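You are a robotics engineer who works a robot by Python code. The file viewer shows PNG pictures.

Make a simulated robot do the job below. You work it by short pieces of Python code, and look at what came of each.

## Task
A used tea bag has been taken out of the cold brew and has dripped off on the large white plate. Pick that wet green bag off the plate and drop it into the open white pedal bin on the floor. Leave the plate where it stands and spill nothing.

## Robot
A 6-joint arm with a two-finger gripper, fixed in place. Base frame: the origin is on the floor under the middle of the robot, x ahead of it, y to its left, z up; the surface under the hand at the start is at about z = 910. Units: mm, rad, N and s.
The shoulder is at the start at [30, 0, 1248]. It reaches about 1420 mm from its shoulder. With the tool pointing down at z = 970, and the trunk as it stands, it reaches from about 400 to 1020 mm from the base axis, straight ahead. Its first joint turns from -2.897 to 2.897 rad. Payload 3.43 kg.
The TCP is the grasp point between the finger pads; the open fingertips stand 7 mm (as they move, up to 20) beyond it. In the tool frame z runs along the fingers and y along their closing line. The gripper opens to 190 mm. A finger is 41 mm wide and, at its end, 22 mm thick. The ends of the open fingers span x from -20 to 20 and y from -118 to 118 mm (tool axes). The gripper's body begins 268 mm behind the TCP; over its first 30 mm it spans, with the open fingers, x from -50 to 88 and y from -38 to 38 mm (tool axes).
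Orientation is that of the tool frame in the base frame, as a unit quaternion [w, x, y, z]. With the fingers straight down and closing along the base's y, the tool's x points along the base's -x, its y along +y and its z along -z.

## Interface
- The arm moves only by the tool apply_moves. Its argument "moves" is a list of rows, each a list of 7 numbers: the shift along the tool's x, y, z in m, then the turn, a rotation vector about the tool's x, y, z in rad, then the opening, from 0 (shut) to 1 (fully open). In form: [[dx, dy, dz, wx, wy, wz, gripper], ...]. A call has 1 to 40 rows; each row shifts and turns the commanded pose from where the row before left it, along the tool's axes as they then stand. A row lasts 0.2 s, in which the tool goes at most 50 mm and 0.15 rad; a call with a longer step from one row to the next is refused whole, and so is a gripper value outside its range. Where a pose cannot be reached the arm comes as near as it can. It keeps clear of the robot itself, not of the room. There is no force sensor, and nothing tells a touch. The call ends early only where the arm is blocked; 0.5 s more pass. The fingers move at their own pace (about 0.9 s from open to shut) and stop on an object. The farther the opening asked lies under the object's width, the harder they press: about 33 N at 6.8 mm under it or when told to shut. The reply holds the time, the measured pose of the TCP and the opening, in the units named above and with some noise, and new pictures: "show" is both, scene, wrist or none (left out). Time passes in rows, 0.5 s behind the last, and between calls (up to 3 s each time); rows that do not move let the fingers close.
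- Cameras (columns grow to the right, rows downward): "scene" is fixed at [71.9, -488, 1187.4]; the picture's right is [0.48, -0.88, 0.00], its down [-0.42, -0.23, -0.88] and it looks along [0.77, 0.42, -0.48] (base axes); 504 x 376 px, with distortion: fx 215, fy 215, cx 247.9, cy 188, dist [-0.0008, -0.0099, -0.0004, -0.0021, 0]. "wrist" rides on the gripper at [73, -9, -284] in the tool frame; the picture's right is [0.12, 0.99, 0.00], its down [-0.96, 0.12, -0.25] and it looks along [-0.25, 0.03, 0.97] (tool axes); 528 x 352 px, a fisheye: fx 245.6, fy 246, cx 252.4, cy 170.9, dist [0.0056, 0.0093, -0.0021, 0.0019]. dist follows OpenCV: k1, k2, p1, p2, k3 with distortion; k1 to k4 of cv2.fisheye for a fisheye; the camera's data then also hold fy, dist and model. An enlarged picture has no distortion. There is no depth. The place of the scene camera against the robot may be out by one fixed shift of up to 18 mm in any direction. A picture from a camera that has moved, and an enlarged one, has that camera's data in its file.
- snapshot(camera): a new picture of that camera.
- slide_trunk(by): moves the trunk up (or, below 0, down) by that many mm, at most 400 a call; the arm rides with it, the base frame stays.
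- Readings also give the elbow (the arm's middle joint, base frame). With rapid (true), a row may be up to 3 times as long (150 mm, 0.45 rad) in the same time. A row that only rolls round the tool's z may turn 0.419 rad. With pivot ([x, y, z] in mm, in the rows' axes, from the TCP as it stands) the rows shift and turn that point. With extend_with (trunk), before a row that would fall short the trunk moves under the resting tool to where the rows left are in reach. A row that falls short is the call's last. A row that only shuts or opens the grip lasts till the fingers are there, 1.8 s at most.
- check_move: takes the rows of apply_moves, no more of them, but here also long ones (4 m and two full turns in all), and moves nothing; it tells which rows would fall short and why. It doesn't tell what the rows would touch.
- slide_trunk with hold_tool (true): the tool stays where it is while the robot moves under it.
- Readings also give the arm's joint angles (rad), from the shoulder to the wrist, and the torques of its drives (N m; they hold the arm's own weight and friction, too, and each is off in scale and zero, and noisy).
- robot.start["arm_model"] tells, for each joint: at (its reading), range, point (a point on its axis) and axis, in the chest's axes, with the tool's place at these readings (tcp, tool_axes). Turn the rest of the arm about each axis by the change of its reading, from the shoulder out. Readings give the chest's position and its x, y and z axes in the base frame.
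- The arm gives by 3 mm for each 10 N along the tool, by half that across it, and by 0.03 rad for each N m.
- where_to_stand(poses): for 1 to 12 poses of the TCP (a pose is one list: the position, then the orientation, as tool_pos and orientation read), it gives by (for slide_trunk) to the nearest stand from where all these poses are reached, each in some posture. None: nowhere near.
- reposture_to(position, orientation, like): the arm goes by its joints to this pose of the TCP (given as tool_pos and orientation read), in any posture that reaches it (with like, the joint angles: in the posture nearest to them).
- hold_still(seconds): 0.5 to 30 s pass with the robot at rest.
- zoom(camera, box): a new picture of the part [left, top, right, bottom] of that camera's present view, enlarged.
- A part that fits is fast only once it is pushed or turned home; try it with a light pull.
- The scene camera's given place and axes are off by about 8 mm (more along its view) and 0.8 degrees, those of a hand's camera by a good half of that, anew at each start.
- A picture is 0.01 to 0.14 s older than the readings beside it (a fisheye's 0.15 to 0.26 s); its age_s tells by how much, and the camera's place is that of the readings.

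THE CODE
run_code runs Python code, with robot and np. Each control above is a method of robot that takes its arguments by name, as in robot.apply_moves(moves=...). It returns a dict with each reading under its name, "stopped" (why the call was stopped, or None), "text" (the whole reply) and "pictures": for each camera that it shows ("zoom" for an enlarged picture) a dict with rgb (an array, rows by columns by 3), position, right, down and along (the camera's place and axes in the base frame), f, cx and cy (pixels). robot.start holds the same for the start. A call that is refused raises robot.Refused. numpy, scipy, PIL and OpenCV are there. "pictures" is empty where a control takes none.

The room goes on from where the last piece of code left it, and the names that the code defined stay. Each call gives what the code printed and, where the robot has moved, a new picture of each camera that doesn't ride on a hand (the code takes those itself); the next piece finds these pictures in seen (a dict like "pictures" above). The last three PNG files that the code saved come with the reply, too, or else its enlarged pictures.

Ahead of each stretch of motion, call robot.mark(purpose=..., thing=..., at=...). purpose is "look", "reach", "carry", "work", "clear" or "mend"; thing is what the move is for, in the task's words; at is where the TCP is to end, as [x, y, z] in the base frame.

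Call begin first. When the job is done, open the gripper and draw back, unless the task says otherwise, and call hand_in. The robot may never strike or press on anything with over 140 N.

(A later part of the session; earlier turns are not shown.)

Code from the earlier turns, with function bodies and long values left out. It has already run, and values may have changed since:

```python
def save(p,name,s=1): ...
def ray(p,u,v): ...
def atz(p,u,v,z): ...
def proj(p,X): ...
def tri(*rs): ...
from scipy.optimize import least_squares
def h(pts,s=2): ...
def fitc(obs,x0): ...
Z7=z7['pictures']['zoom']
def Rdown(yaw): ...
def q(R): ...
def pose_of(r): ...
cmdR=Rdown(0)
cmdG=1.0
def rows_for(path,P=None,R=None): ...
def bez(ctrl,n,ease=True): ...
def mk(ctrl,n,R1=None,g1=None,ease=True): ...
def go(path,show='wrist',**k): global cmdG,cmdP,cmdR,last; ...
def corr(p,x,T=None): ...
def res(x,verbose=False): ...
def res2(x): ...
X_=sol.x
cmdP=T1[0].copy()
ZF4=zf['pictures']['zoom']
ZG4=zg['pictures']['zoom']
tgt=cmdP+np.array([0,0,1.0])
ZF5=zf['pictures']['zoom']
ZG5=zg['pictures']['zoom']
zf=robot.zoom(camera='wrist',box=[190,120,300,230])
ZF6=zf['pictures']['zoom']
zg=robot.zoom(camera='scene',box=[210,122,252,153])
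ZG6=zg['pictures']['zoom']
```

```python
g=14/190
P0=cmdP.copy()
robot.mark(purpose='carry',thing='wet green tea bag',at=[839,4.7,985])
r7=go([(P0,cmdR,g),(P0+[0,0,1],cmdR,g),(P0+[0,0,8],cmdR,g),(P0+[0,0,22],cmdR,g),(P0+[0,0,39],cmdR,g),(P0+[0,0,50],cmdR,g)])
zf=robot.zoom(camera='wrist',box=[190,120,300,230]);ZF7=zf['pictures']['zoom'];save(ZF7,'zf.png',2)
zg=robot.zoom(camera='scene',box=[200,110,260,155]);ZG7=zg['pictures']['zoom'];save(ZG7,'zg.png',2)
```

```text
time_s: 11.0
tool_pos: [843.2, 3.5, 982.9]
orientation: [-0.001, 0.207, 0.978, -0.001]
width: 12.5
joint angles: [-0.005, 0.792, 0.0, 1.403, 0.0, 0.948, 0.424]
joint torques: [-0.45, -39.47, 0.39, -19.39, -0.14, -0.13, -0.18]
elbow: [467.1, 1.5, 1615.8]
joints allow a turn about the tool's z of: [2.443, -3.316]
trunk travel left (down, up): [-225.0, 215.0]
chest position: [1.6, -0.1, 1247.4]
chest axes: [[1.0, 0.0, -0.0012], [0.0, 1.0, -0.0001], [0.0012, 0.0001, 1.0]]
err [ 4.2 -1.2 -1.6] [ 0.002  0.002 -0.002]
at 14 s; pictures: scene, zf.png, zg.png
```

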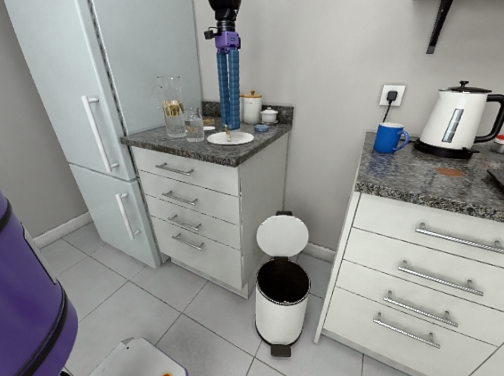

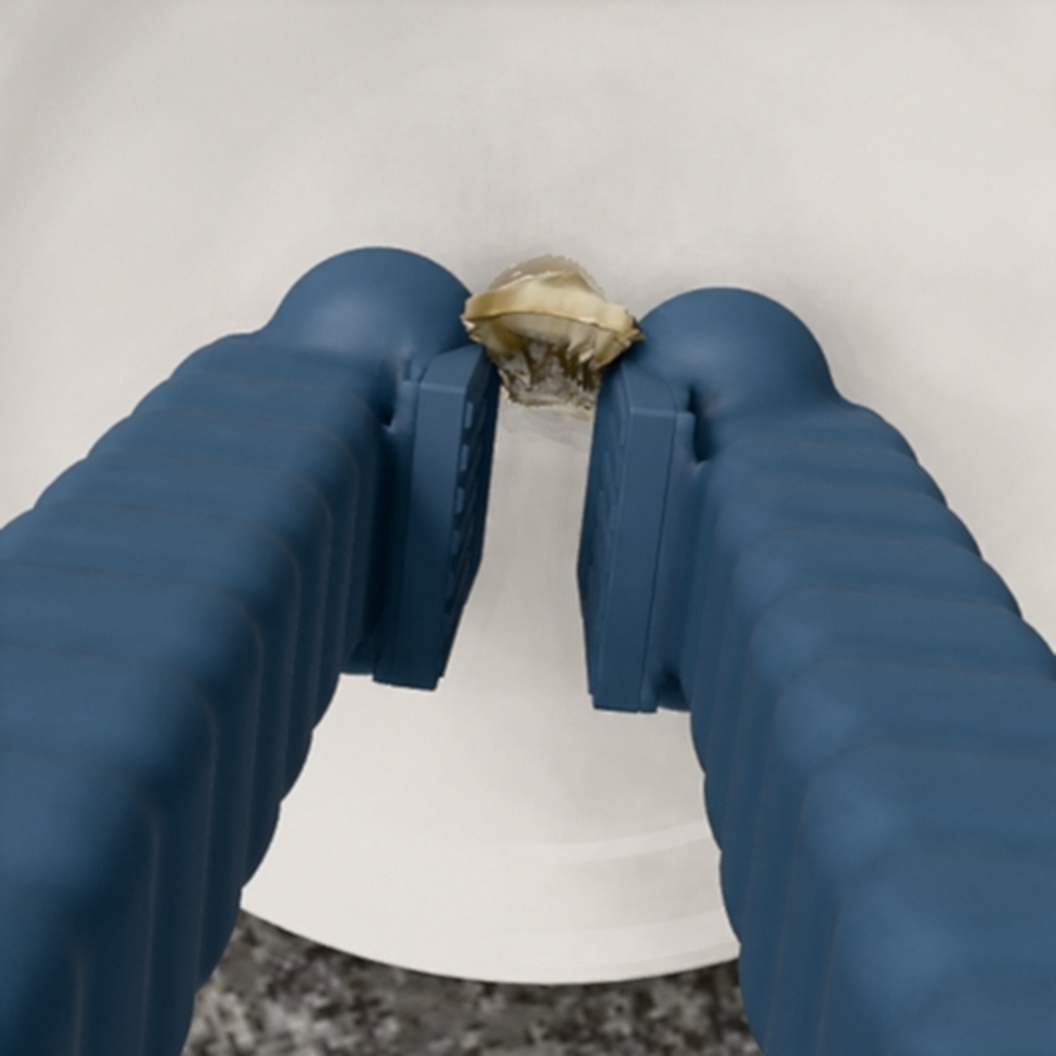

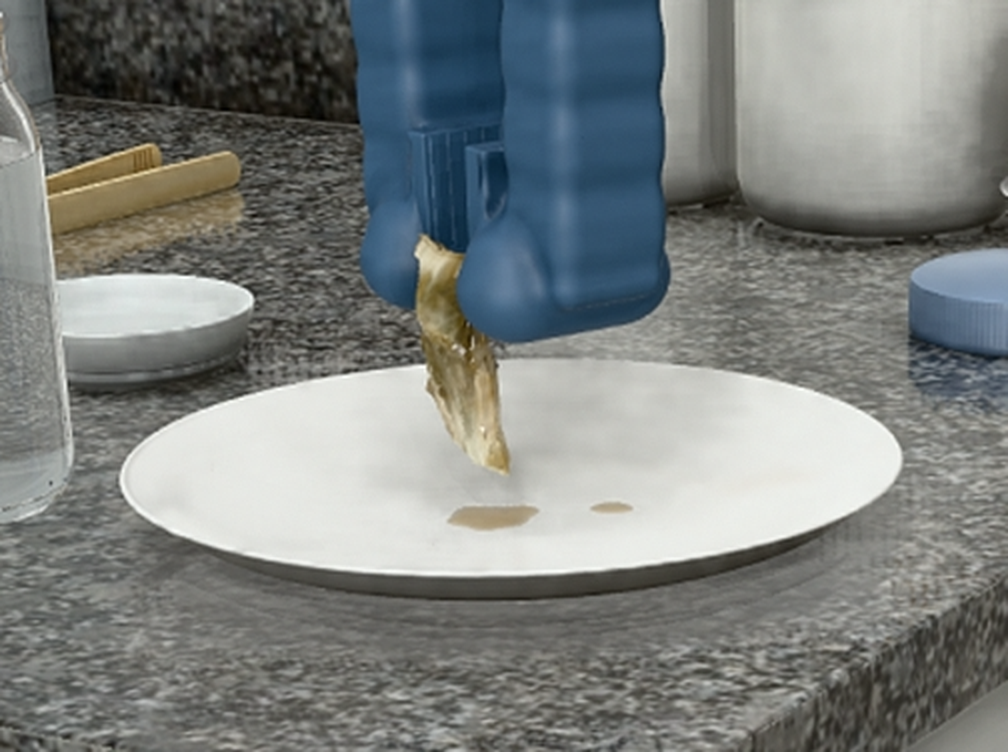

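```python
zg=robot.zoom(camera='scene',box=[216,119,244,144]);ZG8=zg['pictures']['zoom'];save(ZG8,'zg.png',2)
zf=robot.zoom(camera='wrist',box=[222,132,272,182]);ZF8=zf['pictures']['zoom'];save(ZF8,'zf.png',2)
print(zg['text'],zf['text'])
T7=pose_of(r7)
cS=corr(ZG7,X_);cW=corr(ZF7,X_,T7)
for nm,a,b in (('top -y corner',(462,318),(463,255)),('top +y corner',(642,335),(421,236))):
    X,e=tri(ray(cW,*h([a])[0]),ray(cS,*h([b])[0]));print(nm,X.round(1),e,T7[1].inv().apply(X-T7[0]).round(1))
for p in ([20,0,20],[20,0,0],[-20,0,20],[20,0,60]):
    print(p,(proj(corr(ZG8,X_),T7[0]+T7[1].apply(p))*2).round(),(proj(corr(ZF8,X_,T7),T7[0]+T7[1].apply(p))*2).round())
```

```text
14.32 times; it has an f, cx and cy of its own 8.02 times; it has an f, cx and cy of its own
top -y corner [818.5   3.7 986.2] [np.float64(0.013489584623412407), np.float64(0.013489584623377444)] [22.6 -9.8 -3.3]
top +y corner [827.9  23.6 986.8] [np.float64(1.2552477425484623), np.float64(1.255247742548611)] [22.1 12.2 -3.9]
[20, 0, 20] [420. 345.] [513. 454.]
[20, 0, 0] [412. 205.] [507. 502.]
[-20, 0, 20] [646. 303.] [459. 940.]
[20, 0, 60] [434. 616.] [523. 373.]
at 14 s; pictures: zg.png, zf.png
```

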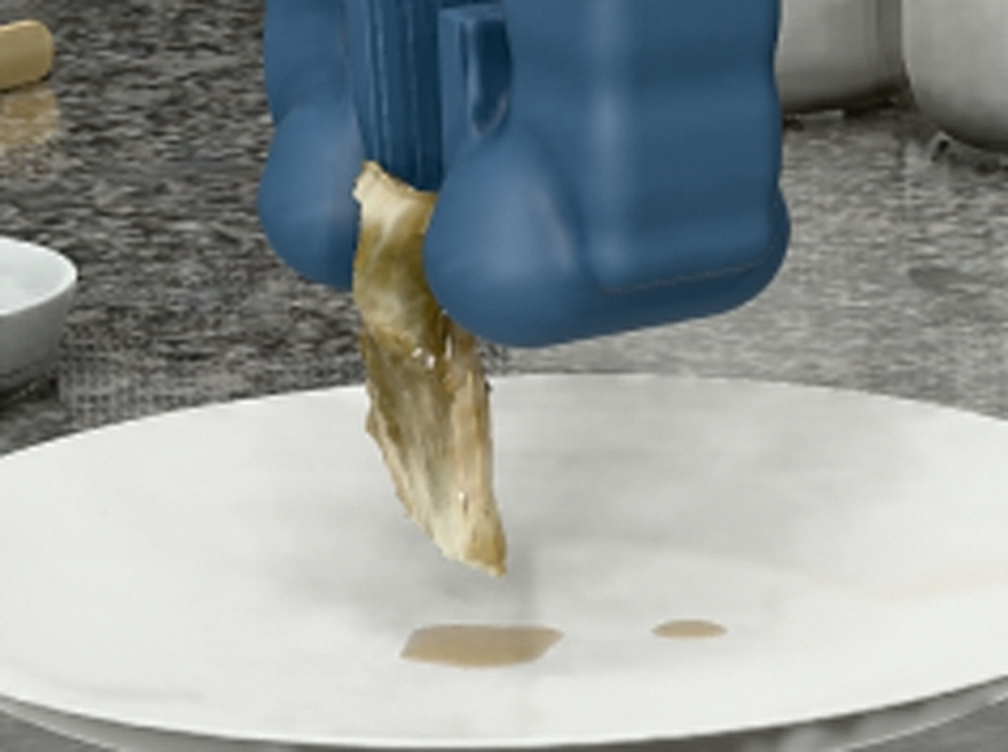

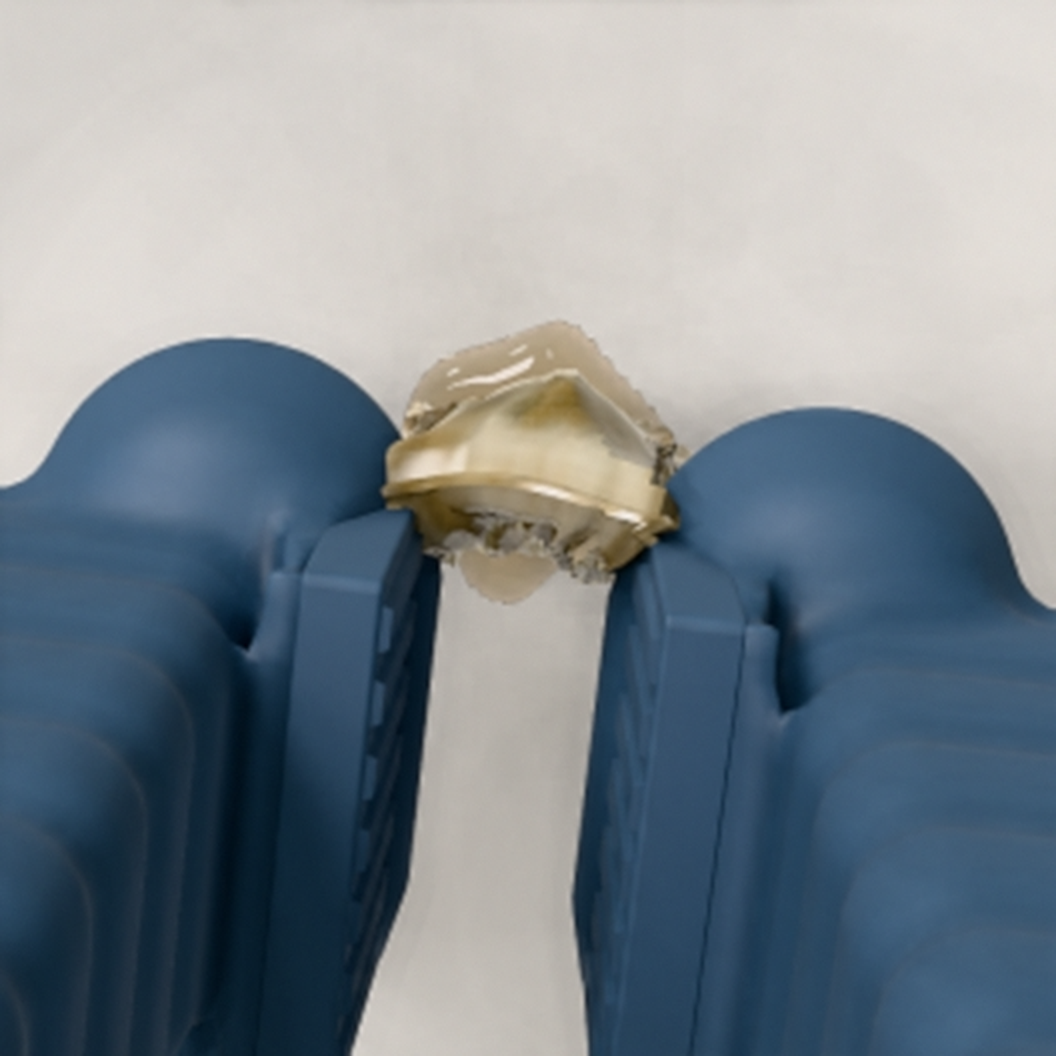

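```python
robot.mark(purpose='mend',thing='wet green tea bag',at=[843,3.5,983])
r8=go([(cmdP,cmdR,10/190),(cmdP,cmdR,6/190)])
zg=robot.zoom(camera='scene',box=[216,119,244,144]);ZG9=zg['pictures']['zoom'];save(ZG9,'zg.png',2)
zf=robot.zoom(camera='wrist',box=[222,132,272,182]);ZF9=zf['pictures']['zoom'];save(ZF9,'zf.png',2)
```

```text
time_s: 14.8
tool_pos: [843.1, 3.0, 983.3]
orientation: [-0.003, 0.208, 0.978, 0.0]
width: 5.8
joint angles: [-0.005, 0.794, 0.0, 1.398, -0.002, 0.953, 0.424]
joint torques: [-0.5, -40.54, 1.67, -19.34, -0.16, -0.17, 0.15]
elbow: [465.4, -1.4, 1617.0]
joints allow a turn about the tool's z of: [2.443, -3.316]
trunk travel left (down, up): [-225.0, 215.0]
chest position: [1.5, -0.2, 1247.4]
chest axes: [[1.0, 0.0, -0.0011], [0.0, 1.0, 0.0], [0.0011, 0.0, 1.0]]
err [ 4.1 -1.7 -1.2] [0.001 0.006 0.   ]
at 15 s; pictures: scene, zg.png, zf.png
```

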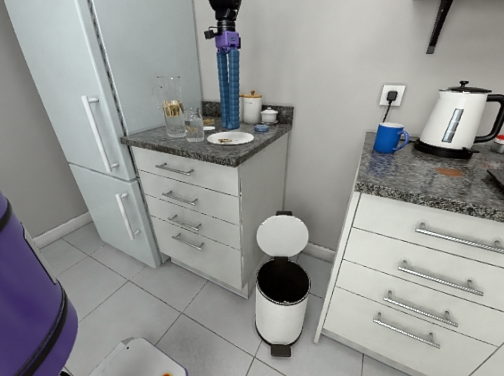

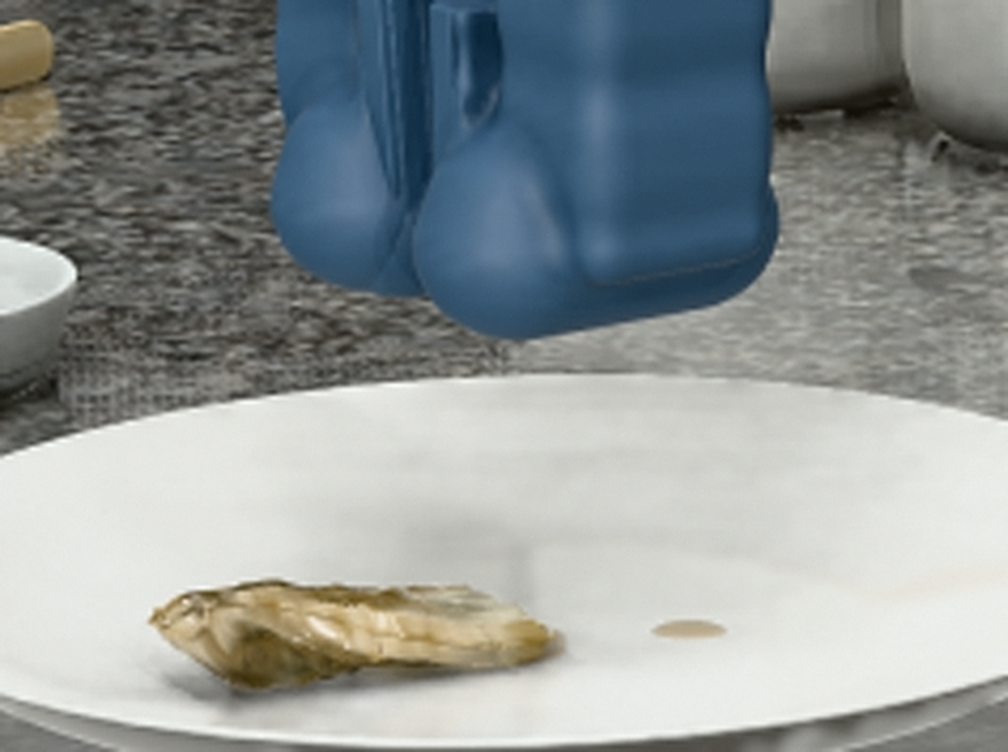

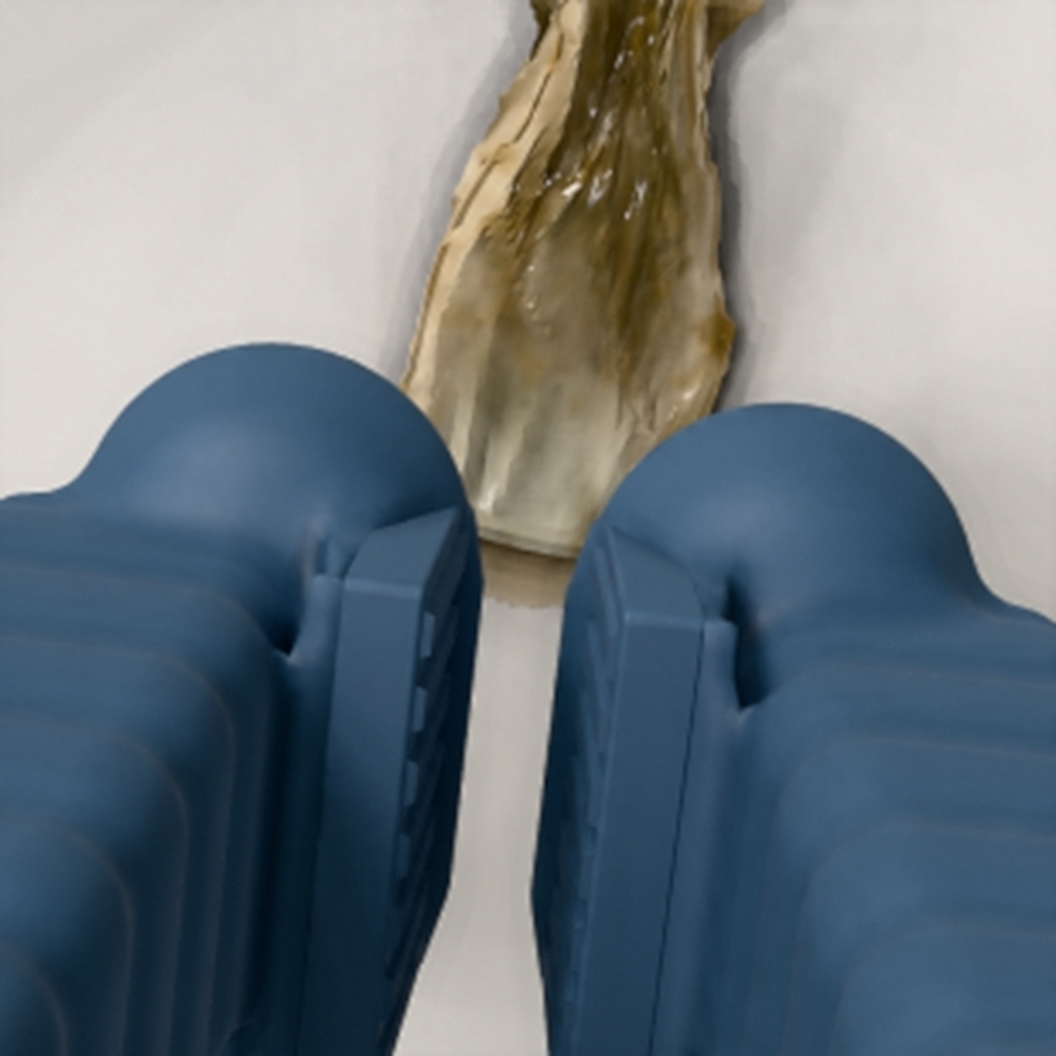

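```python
T8=pose_of(r8)
zf=robot.zoom(camera='wrist',box=[195,85,305,195]);ZH=zf['pictures']['zoom'];save(ZH,'zf.png',2)
zg=robot.zoom(camera='scene',box=[212,128,240,149]);ZI=zg['pictures']['zoom'];save(ZI,'zg.png',2)
zg=robot.zoom(camera='wrist',box=[222,108,282,168]);ZJ=zg['pictures']['zoom'];save(ZJ,'zj.png',2)
```

```text
at 15 s; pictures: zf.png, zg.png, zj.png
```

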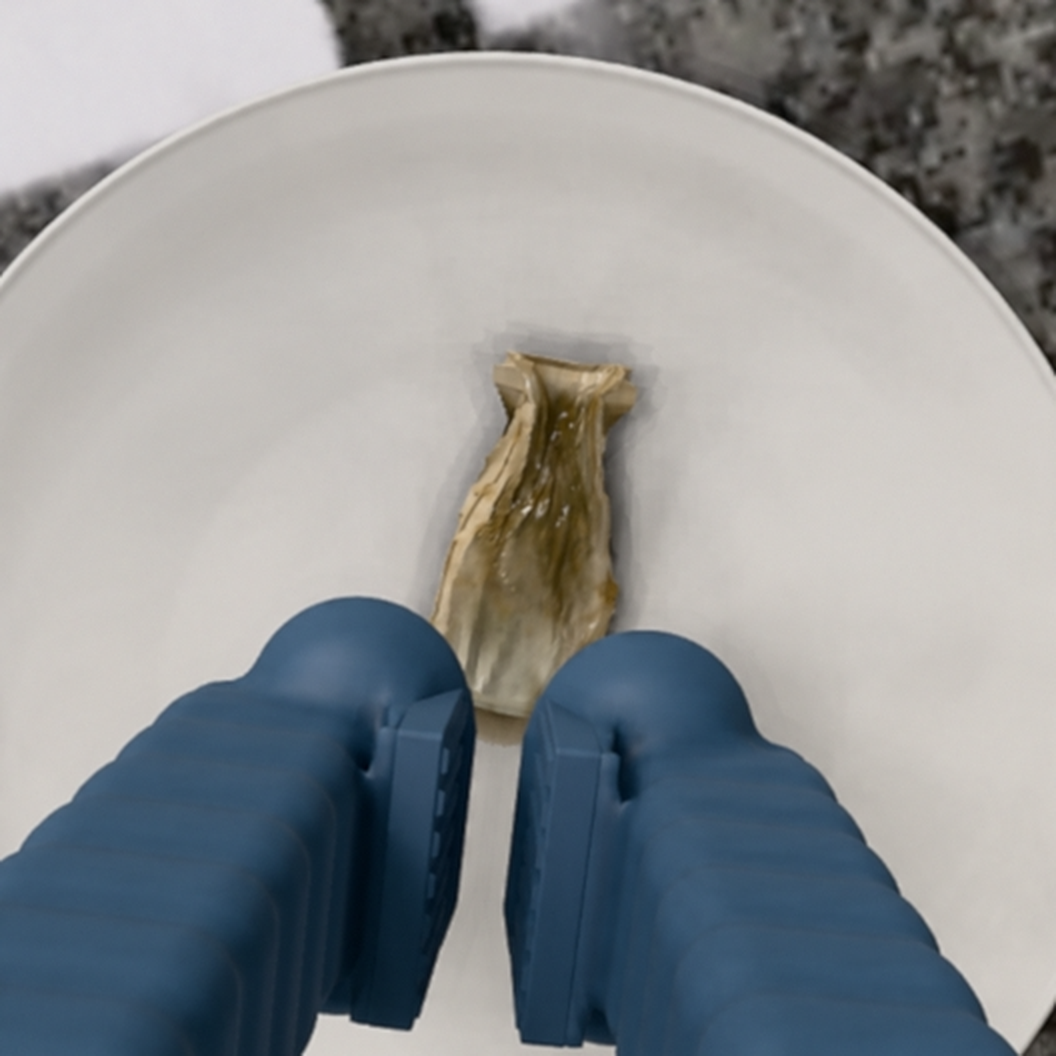

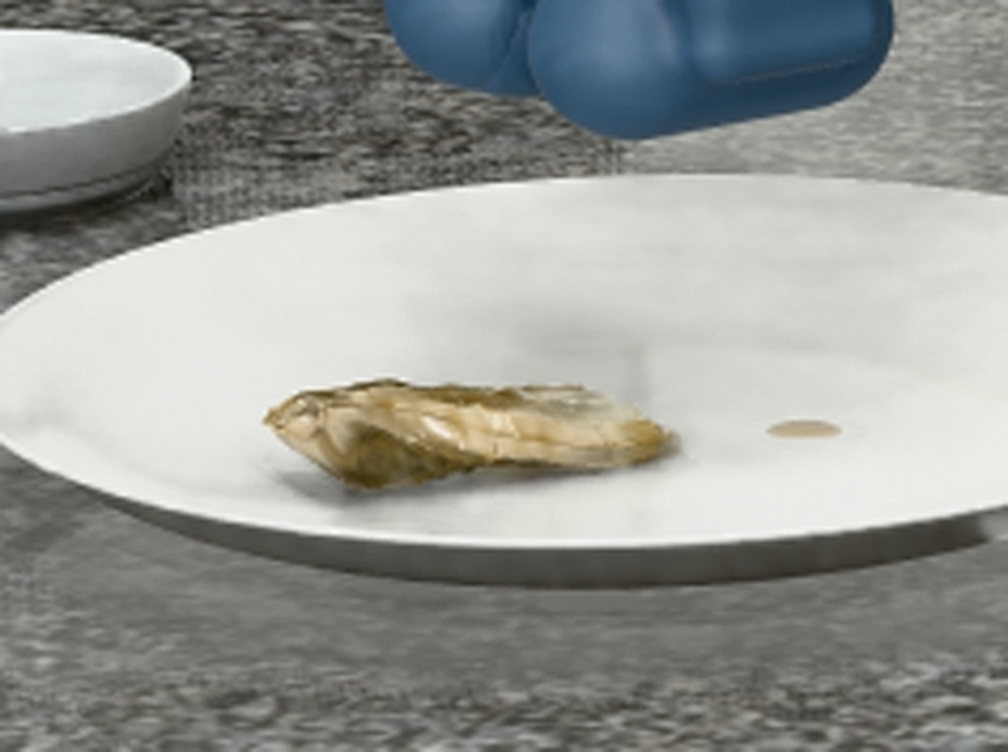

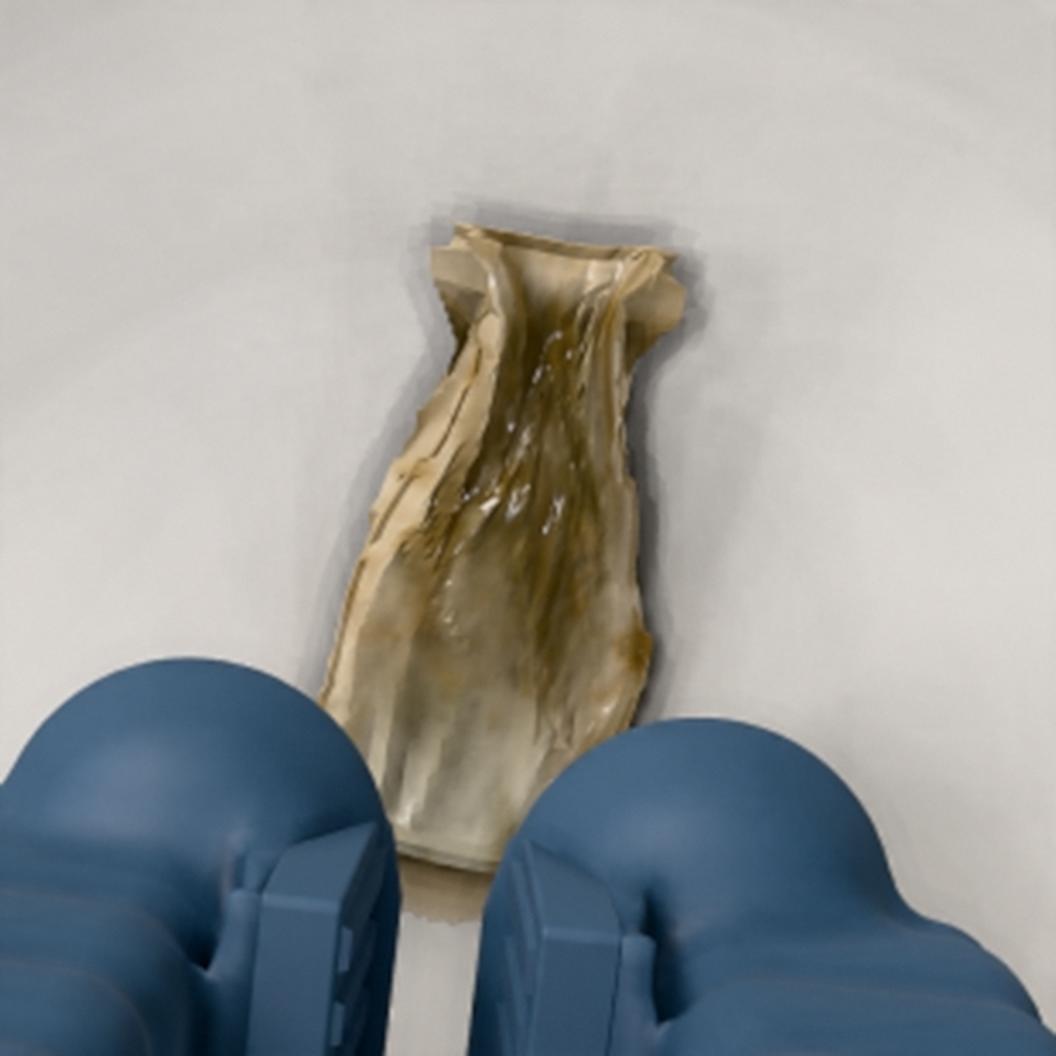

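```python
cJ=corr(ZJ,X_,T8);cI=corr(ZI,X_);cH=corr(ZH,X_,T8)
print('far corner',tri(ray(cJ,*h([(675,255)])[0]),ray(cI,*h([(264,420)])[0])))
print('near corner',tri(ray(cJ,*h([(457,225)])[0]),ray(cI,*h([(318,428)])[0])))
L=[(432,260),(457,345),(390,470),(350,580),(320,700)];Rr=[(686,300),(630,375),(637,490),(652,640),(633,725)]
for a,b in zip(h(L),h(Rr)):
    A=atz(cJ,*a,923);B=atz(cJ,*b,923);print(((A+B)/2).round(1),np.linalg.norm(A-B).round(1))
print('ends',atz(cJ,*h([(565,240)])[0],926).round(1),atz(cJ,*h([(450,865)])[0],920).round(1))
for uv in [(555,330),(535,420),(510,520),(485,640)]:
    X=atz(cJ,*h([uv])[0],926);print(X.round(1),[(z,(proj(cI,[X[0],X[1],z])*2).round().tolist()) for z in (916,924,932)])
rim=np.array([atz(cH,u,v,931.4) for u,v in h([(0,275),(170,136),(490,52),(800,130),(1054,372),(1050,1000)])])
print(least_squares(lambda x:np.hypot(rim[:,0]-x[0],rim[:,1]-x[1])-99.3,[840,5]).x)
```

```text
far corner (array([794.31199067,  40.61781732, 926.47854201]), [np.float64(0.5286815592206591), np.float64(0.5286815592206037)])
near corner (array([785.96994787,  24.25258821, 929.64875859]), [np.float64(1.136952689848181), np.float64(1.1369526898480995)])
[793.9  30.1 923. ] 22.1
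[800.   26.8 923. ] 15.2
[809.   21.3 923. ] 21.6
[819.6  16.9 923. ] 27.0
[827.6  12.1 923. ] 27.7
ends [790.7  31.6 926. ] [840.5   5.5 920. ]
[797.6  28.6 926. ] [(916, [353.0, 494.0]), (924, [349.0, 441.0]), (932, [345.0, 386.0])]
[804.4  24.7 926. ] [(916, [401.0, 485.0]), (924, [398.0, 432.0]), (932, [394.0, 378.0])]
[811.9  20.1 926. ] [(916, [456.0, 476.0]), (924, [452.0, 423.0]), (932, [449.0, 369.0])]
[821.3  14.9 926. ] [(916, [520.0, 464.0]), (924, [517.0, 412.0]), (932, [514.0, 358.0])]
[840.22196884   4.05264351]
at 15 s; pictures: none, as the robot has not moved
```

```python
tgt=np.array([809.3-2,21.8+.7,935.0])
robot.mark(purpose='mend',thing='wet green tea bag',at=[809.3,21.8,935.5])
P0=cmdP.copy();g=44/190
path=[(P0+(tgt-P0)*np.array([a,a,b]),Rdown(np.radians(-24-3.7*a)),g) for a,b in ((.2,.03),(.58,.18),(.9,.45),(1,.75),(1,.93),(1,1))]
r9=go(path)
zf=robot.zoom(camera='wrist',box=[190,120,300,230]);ZK=zf['pictures']['zoom'];save(ZK,'zf.png',2)
zg=robot.zoom(camera='scene',box=[205,122,247,153]);ZL=zg['pictures']['zoom'];save(ZL,'zg.png',2)
```

```text
time_s: 16.3
tool_pos: [809.2, 23.1, 935.8]
orientation: [-0.001, 0.237, 0.972, -0.002]
width: 43.8
joint angles: [-0.031, 0.794, 0.0, 1.532, -0.005, 0.819, 0.515]
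joint torques: [0.43, -38.24, 1.42, -17.36, 0.27, -0.32, -0.2]
elbow: [469.5, 11.2, 1617.2]
joints allow a turn about the tool's z of: [2.443, -3.491]
trunk travel left (down, up): [-225.0, 215.0]
chest position: [1.5, -0.1, 1247.4]
chest axes: [[1.0, 0.0, -0.0011], [0.0, 1.0, -0.0001], [0.0011, 0.0001, 1.0]]
err [1.9 0.6 0.8] [ 0.004  0.001 -0.005]
at 16 s; pictures: scene, zf.png, zg.png
```

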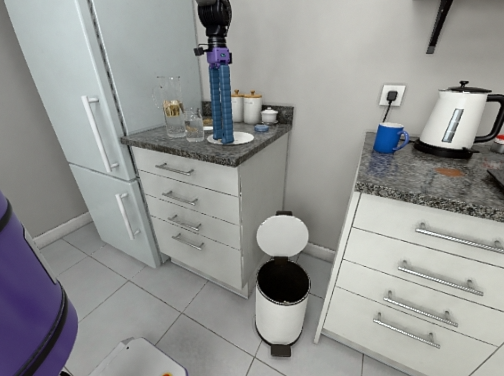

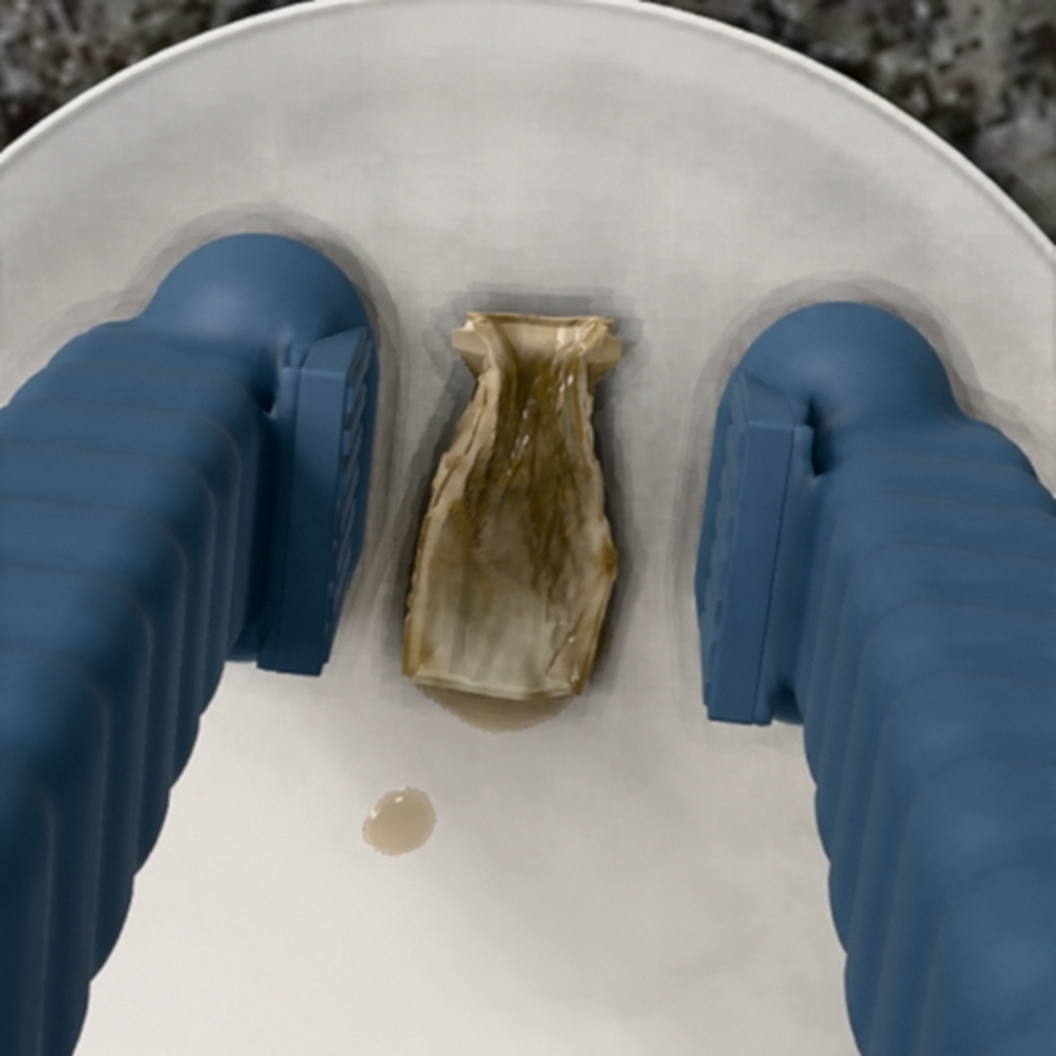

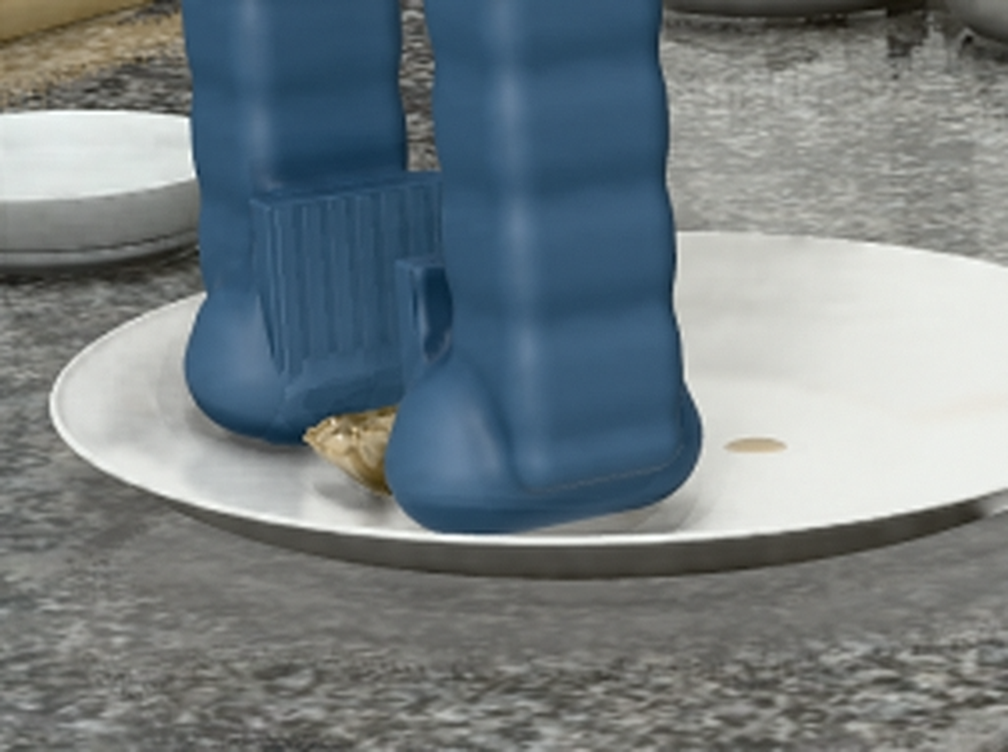

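```python
robot.mark(purpose='mend',thing='wet green tea bag',at=[809.2,23.1,935.5])
tgt=cmdP+[0,0,-0.5]
r10=go([(tgt,cmdR,w_/190) for w_ in (28,17,9,4)])
zf=robot.zoom(camera='wrist',box=[210,135,280,205]);ZM=zf['pictures']['zoom'];save(ZM,'zf.png',2)
zg=robot.zoom(camera='scene',box=[210,127,238,148]);ZN=zg['pictures']['zoom'];save(ZN,'zg.png',2)
```

```text
time_s: 17.5
tool_pos: [808.7, 23.0, 935.4]
orientation: [0.0, 0.237, 0.971, -0.001]
width: 4.8
joint angles: [-0.03, 0.791, 0.0, 1.541, -0.002, 0.808, 0.51]
joint torques: [0.38, -38.44, 0.56, -16.92, -0.18, -0.17, -0.24]
elbow: [467.8, 11.3, 1619.3]
joints allow a turn about the tool's z of: [2.443, -3.491]
trunk travel left (down, up): [-225.0, 215.0]
chest position: [1.3, -0.1, 1247.4]
chest axes: [[1.0, 0.0, -0.001], [0.0, 1.0, -0.0001], [0.001, 0.0001, 1.0]]
err [1.4 0.5 0.9] [ 0.002 -0.    -0.005]
at 18 s; pictures: scene, zf.png, zg.png
```

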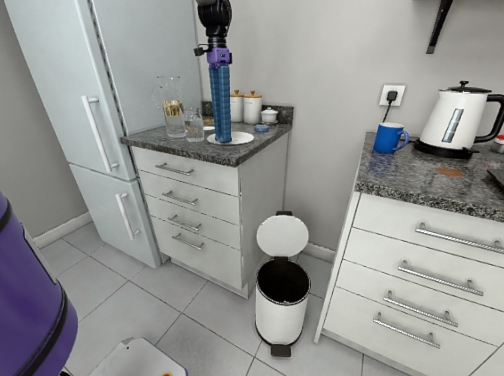

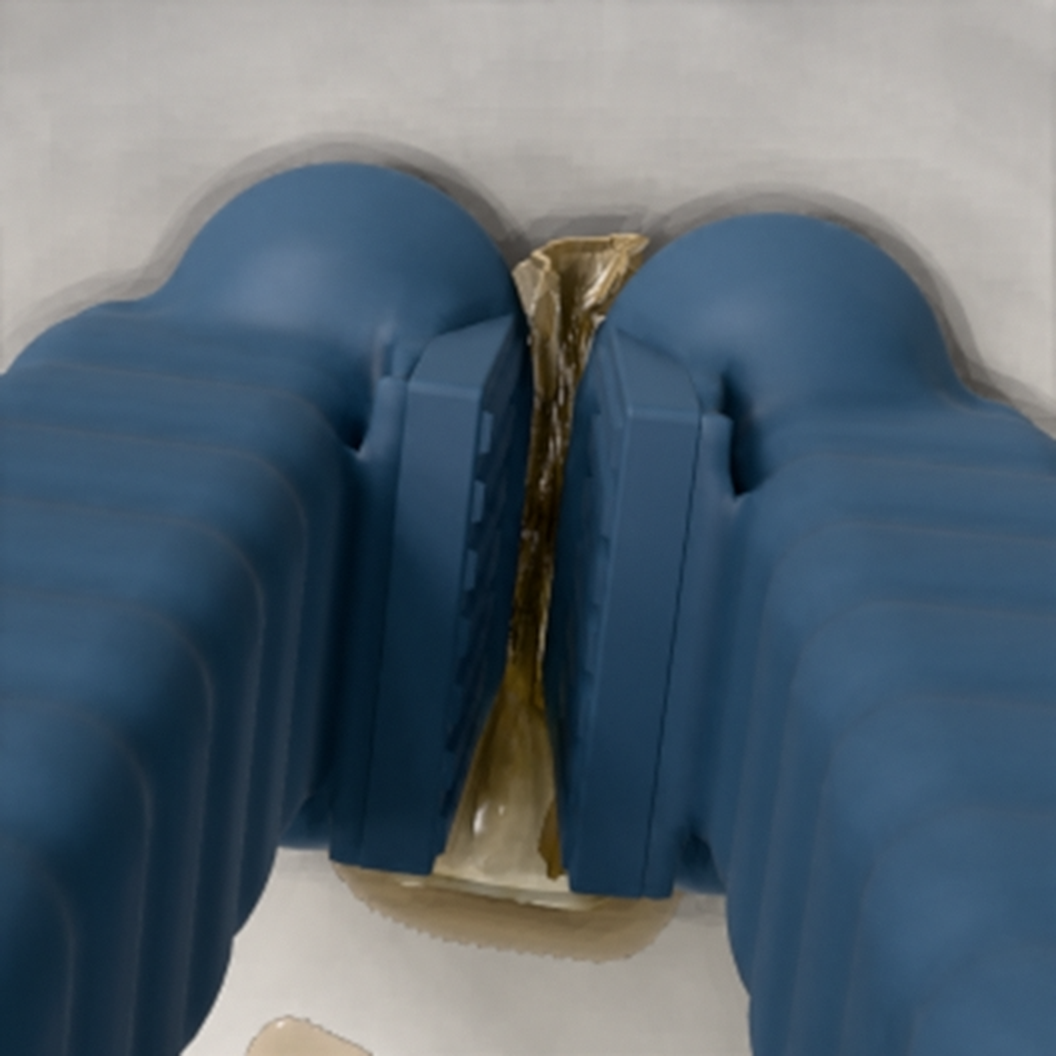

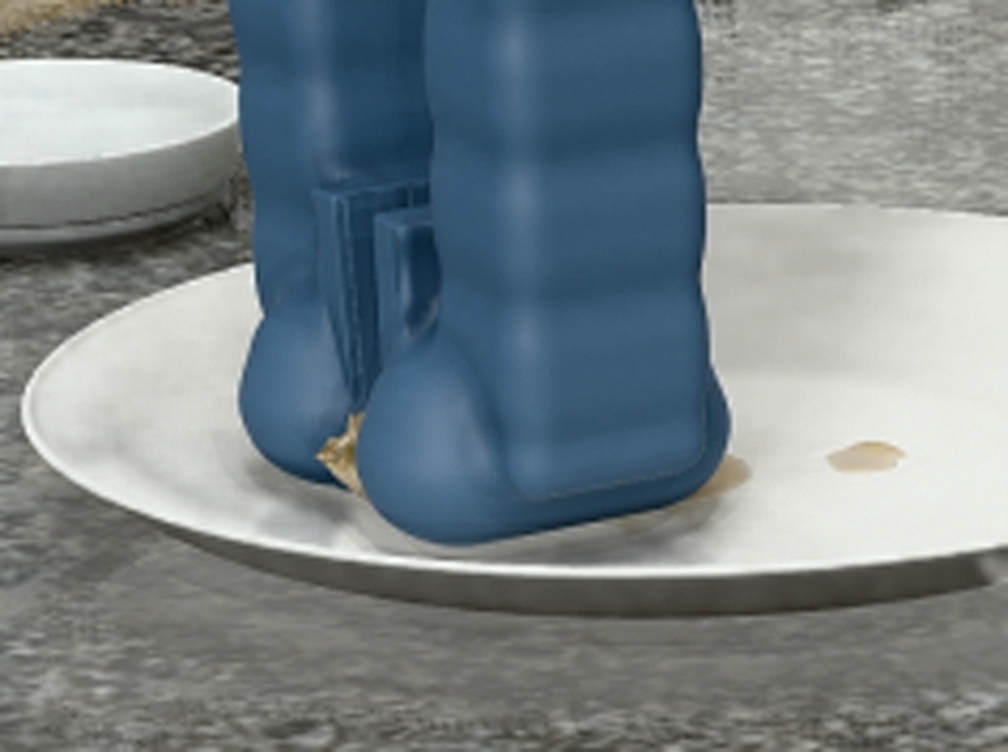

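```python
P0=cmdP.copy();g=cmdG
robot.mark(purpose='carry',thing='wet green tea bag',at=[809,23,990])
r11=go([(P0+[0,0,d],cmdR,g) for d in (3,10,22,37,49,56)])
zf=robot.zoom(camera='wrist',box=[210,125,290,205]);ZO=zf['pictures']['zoom'];save(ZO,'zf.png',2)
zg=robot.zoom(camera='scene',box=[203,115,249,149]);ZP=zg['pictures']['zoom'];save(ZP,'zg.png',2)
```

```text
time_s: 19.8
tool_pos: [810.6, 21.8, 991.4]
orientation: [0.001, 0.237, 0.971, -0.001]
width: 4.5
joint angles: [-0.028, 0.731, 0.0, 1.513, 0.0, 0.895, 0.51]
joint torques: [-0.75, -37.45, 0.62, -19.01, 0.03, -0.16, -0.18]
elbow: [444.9, 13.2, 1643.6]
joints allow a turn about the tool's z of: [2.443, -3.491]
trunk travel left (down, up): [-225.0, 215.0]
chest position: [1.3, -0.3, 1247.4]
chest axes: [[1.0, 0.0, -0.0009], [0.0, 1.0, 0.0], [0.0009, 0.0, 1.0]]
err [ 3.3 -0.7  0.9] [ 0.001 -0.002 -0.005]
at 21 s; pictures: scene, zf.png, zg.png
```

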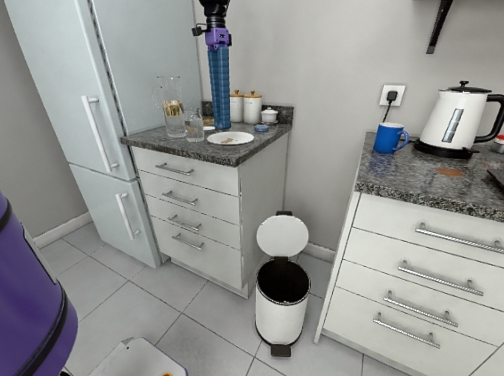

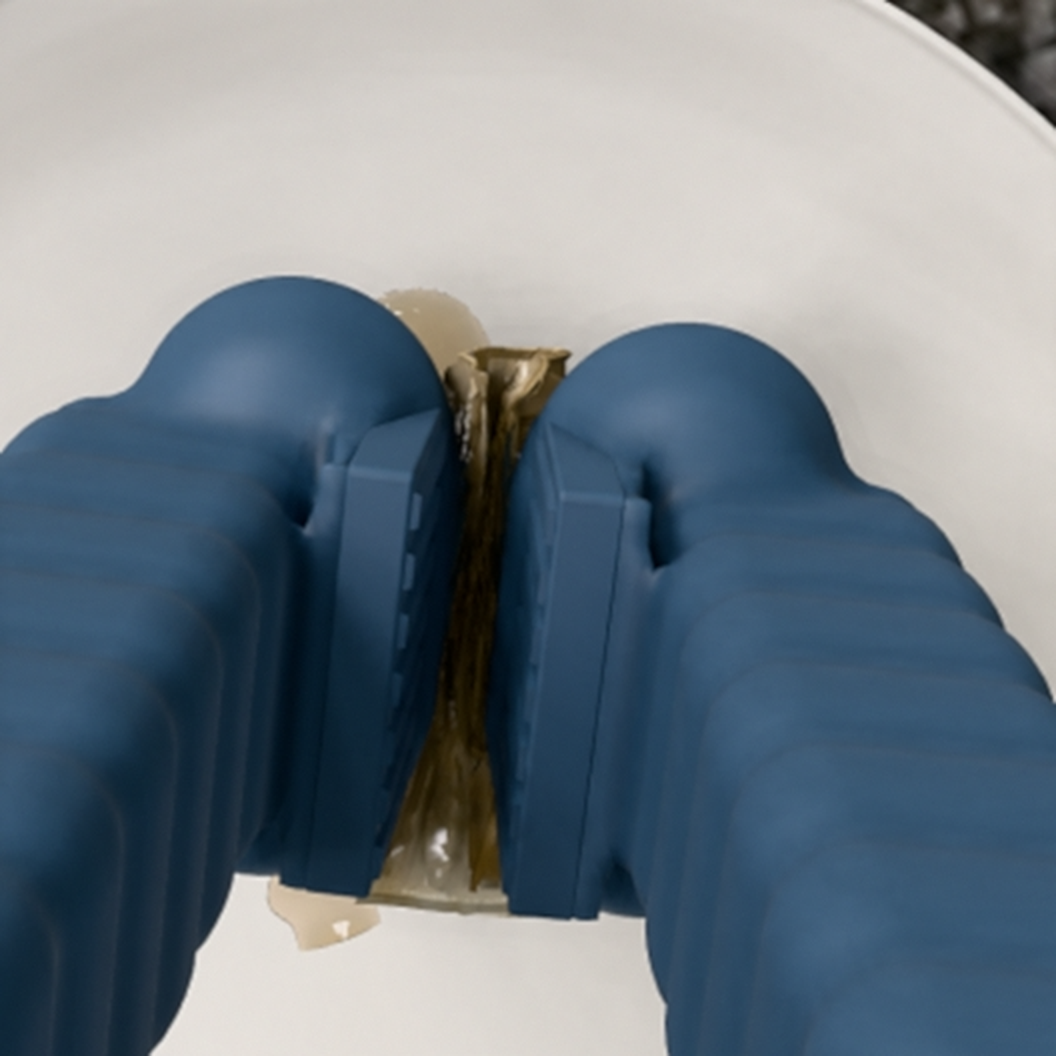

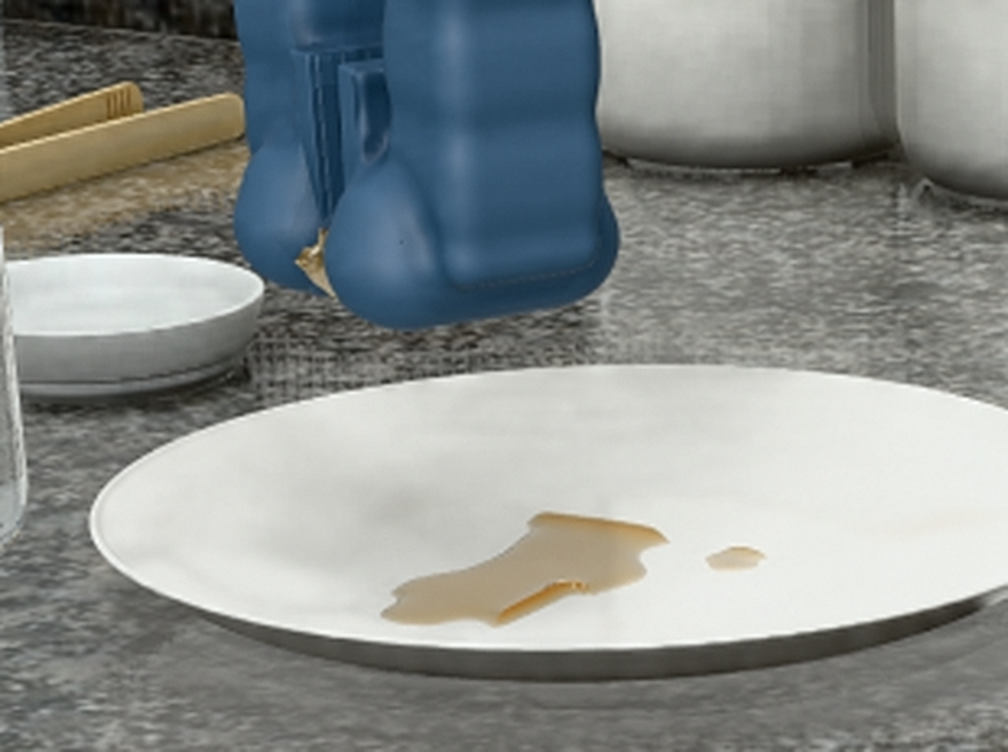

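```python
robot.mark(purpose='carry',thing='wet green tea bag',at=[810,22,991])
rh=robot.hold_still(seconds=1.5);print(rh['time_s'],rh['width'])
zf=robot.zoom(camera='wrist',box=[210,125,290,205]);ZO2=zf['pictures']['zoom'];save(ZO2,'zf.png',2)
zg=robot.zoom(camera='scene',box=[203,115,249,149]);ZP2=zg['pictures']['zoom'];save(ZP2,'zg.png',2)
c7=corr(Z7,X_)
# lid: place from its width
o,d1=ray(c7,*h([(324,225)])[0]);o,d2=ray(c7,*h([(651,225)])[0]);ang=np.arccos(d1@d2);dm=(d1+d2)/np.linalg.norm(d1+d2)
print('lid centre',o+dm*120/np.sin(ang/2),'hinge',atz(c7,*h([(478,365)])[0],355))
Rb=Rdown(np.radians(-24))
for zb_ in (480,450,420,390):
    path=mk([[800,-120,1030],[718,-315,1080],[718,-315,900],[718,-315,zb_]],26,Rb)
    print(zb_,robot.check_move(moves=rows_for(path))['text'])
for p,_,_ in path: print(p.round())
```

```text
22.3 4.5
lid centre [ 826.74481311 -262.67685906  502.47355806] hinge [ 830.85353126 -266.30433552  355.        ]
480 every row is in reach
450 every row is in reach
420 every row is in reach
390 every row is in reach
[806.   8. 994.]
[ 803.  -20. 1002.]
[ 797.  -55. 1010.]
[ 790.  -90. 1016.]
[ 781. -125. 1019.]
[ 771. -160. 1018.]
[ 761. -194. 1010.]
[ 751. -225.  993.]
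[ 743. -249.  968.]
[ 736. -268.  938.]
[ 731. -281.  904.]
[ 727. -291.  869.]
[ 725. -298.  834.]
[ 723. -303.  798.]
[ 721. -307.  761.]
[ 720. -309.  725.]
[ 720. -311.  689.]
[ 719. -313.  652.]
[ 719. -314.  616.]
[ 718. -314.  579.]
[ 718. -315.  543.]
[ 718. -315.  507.]
[ 718. -315.  470.]
[ 718. -315.  434.]
[ 718. -315.  405.]
[ 718. -315.  390.]
at 22 s; pictures: scene, zf.png, zg.png
```

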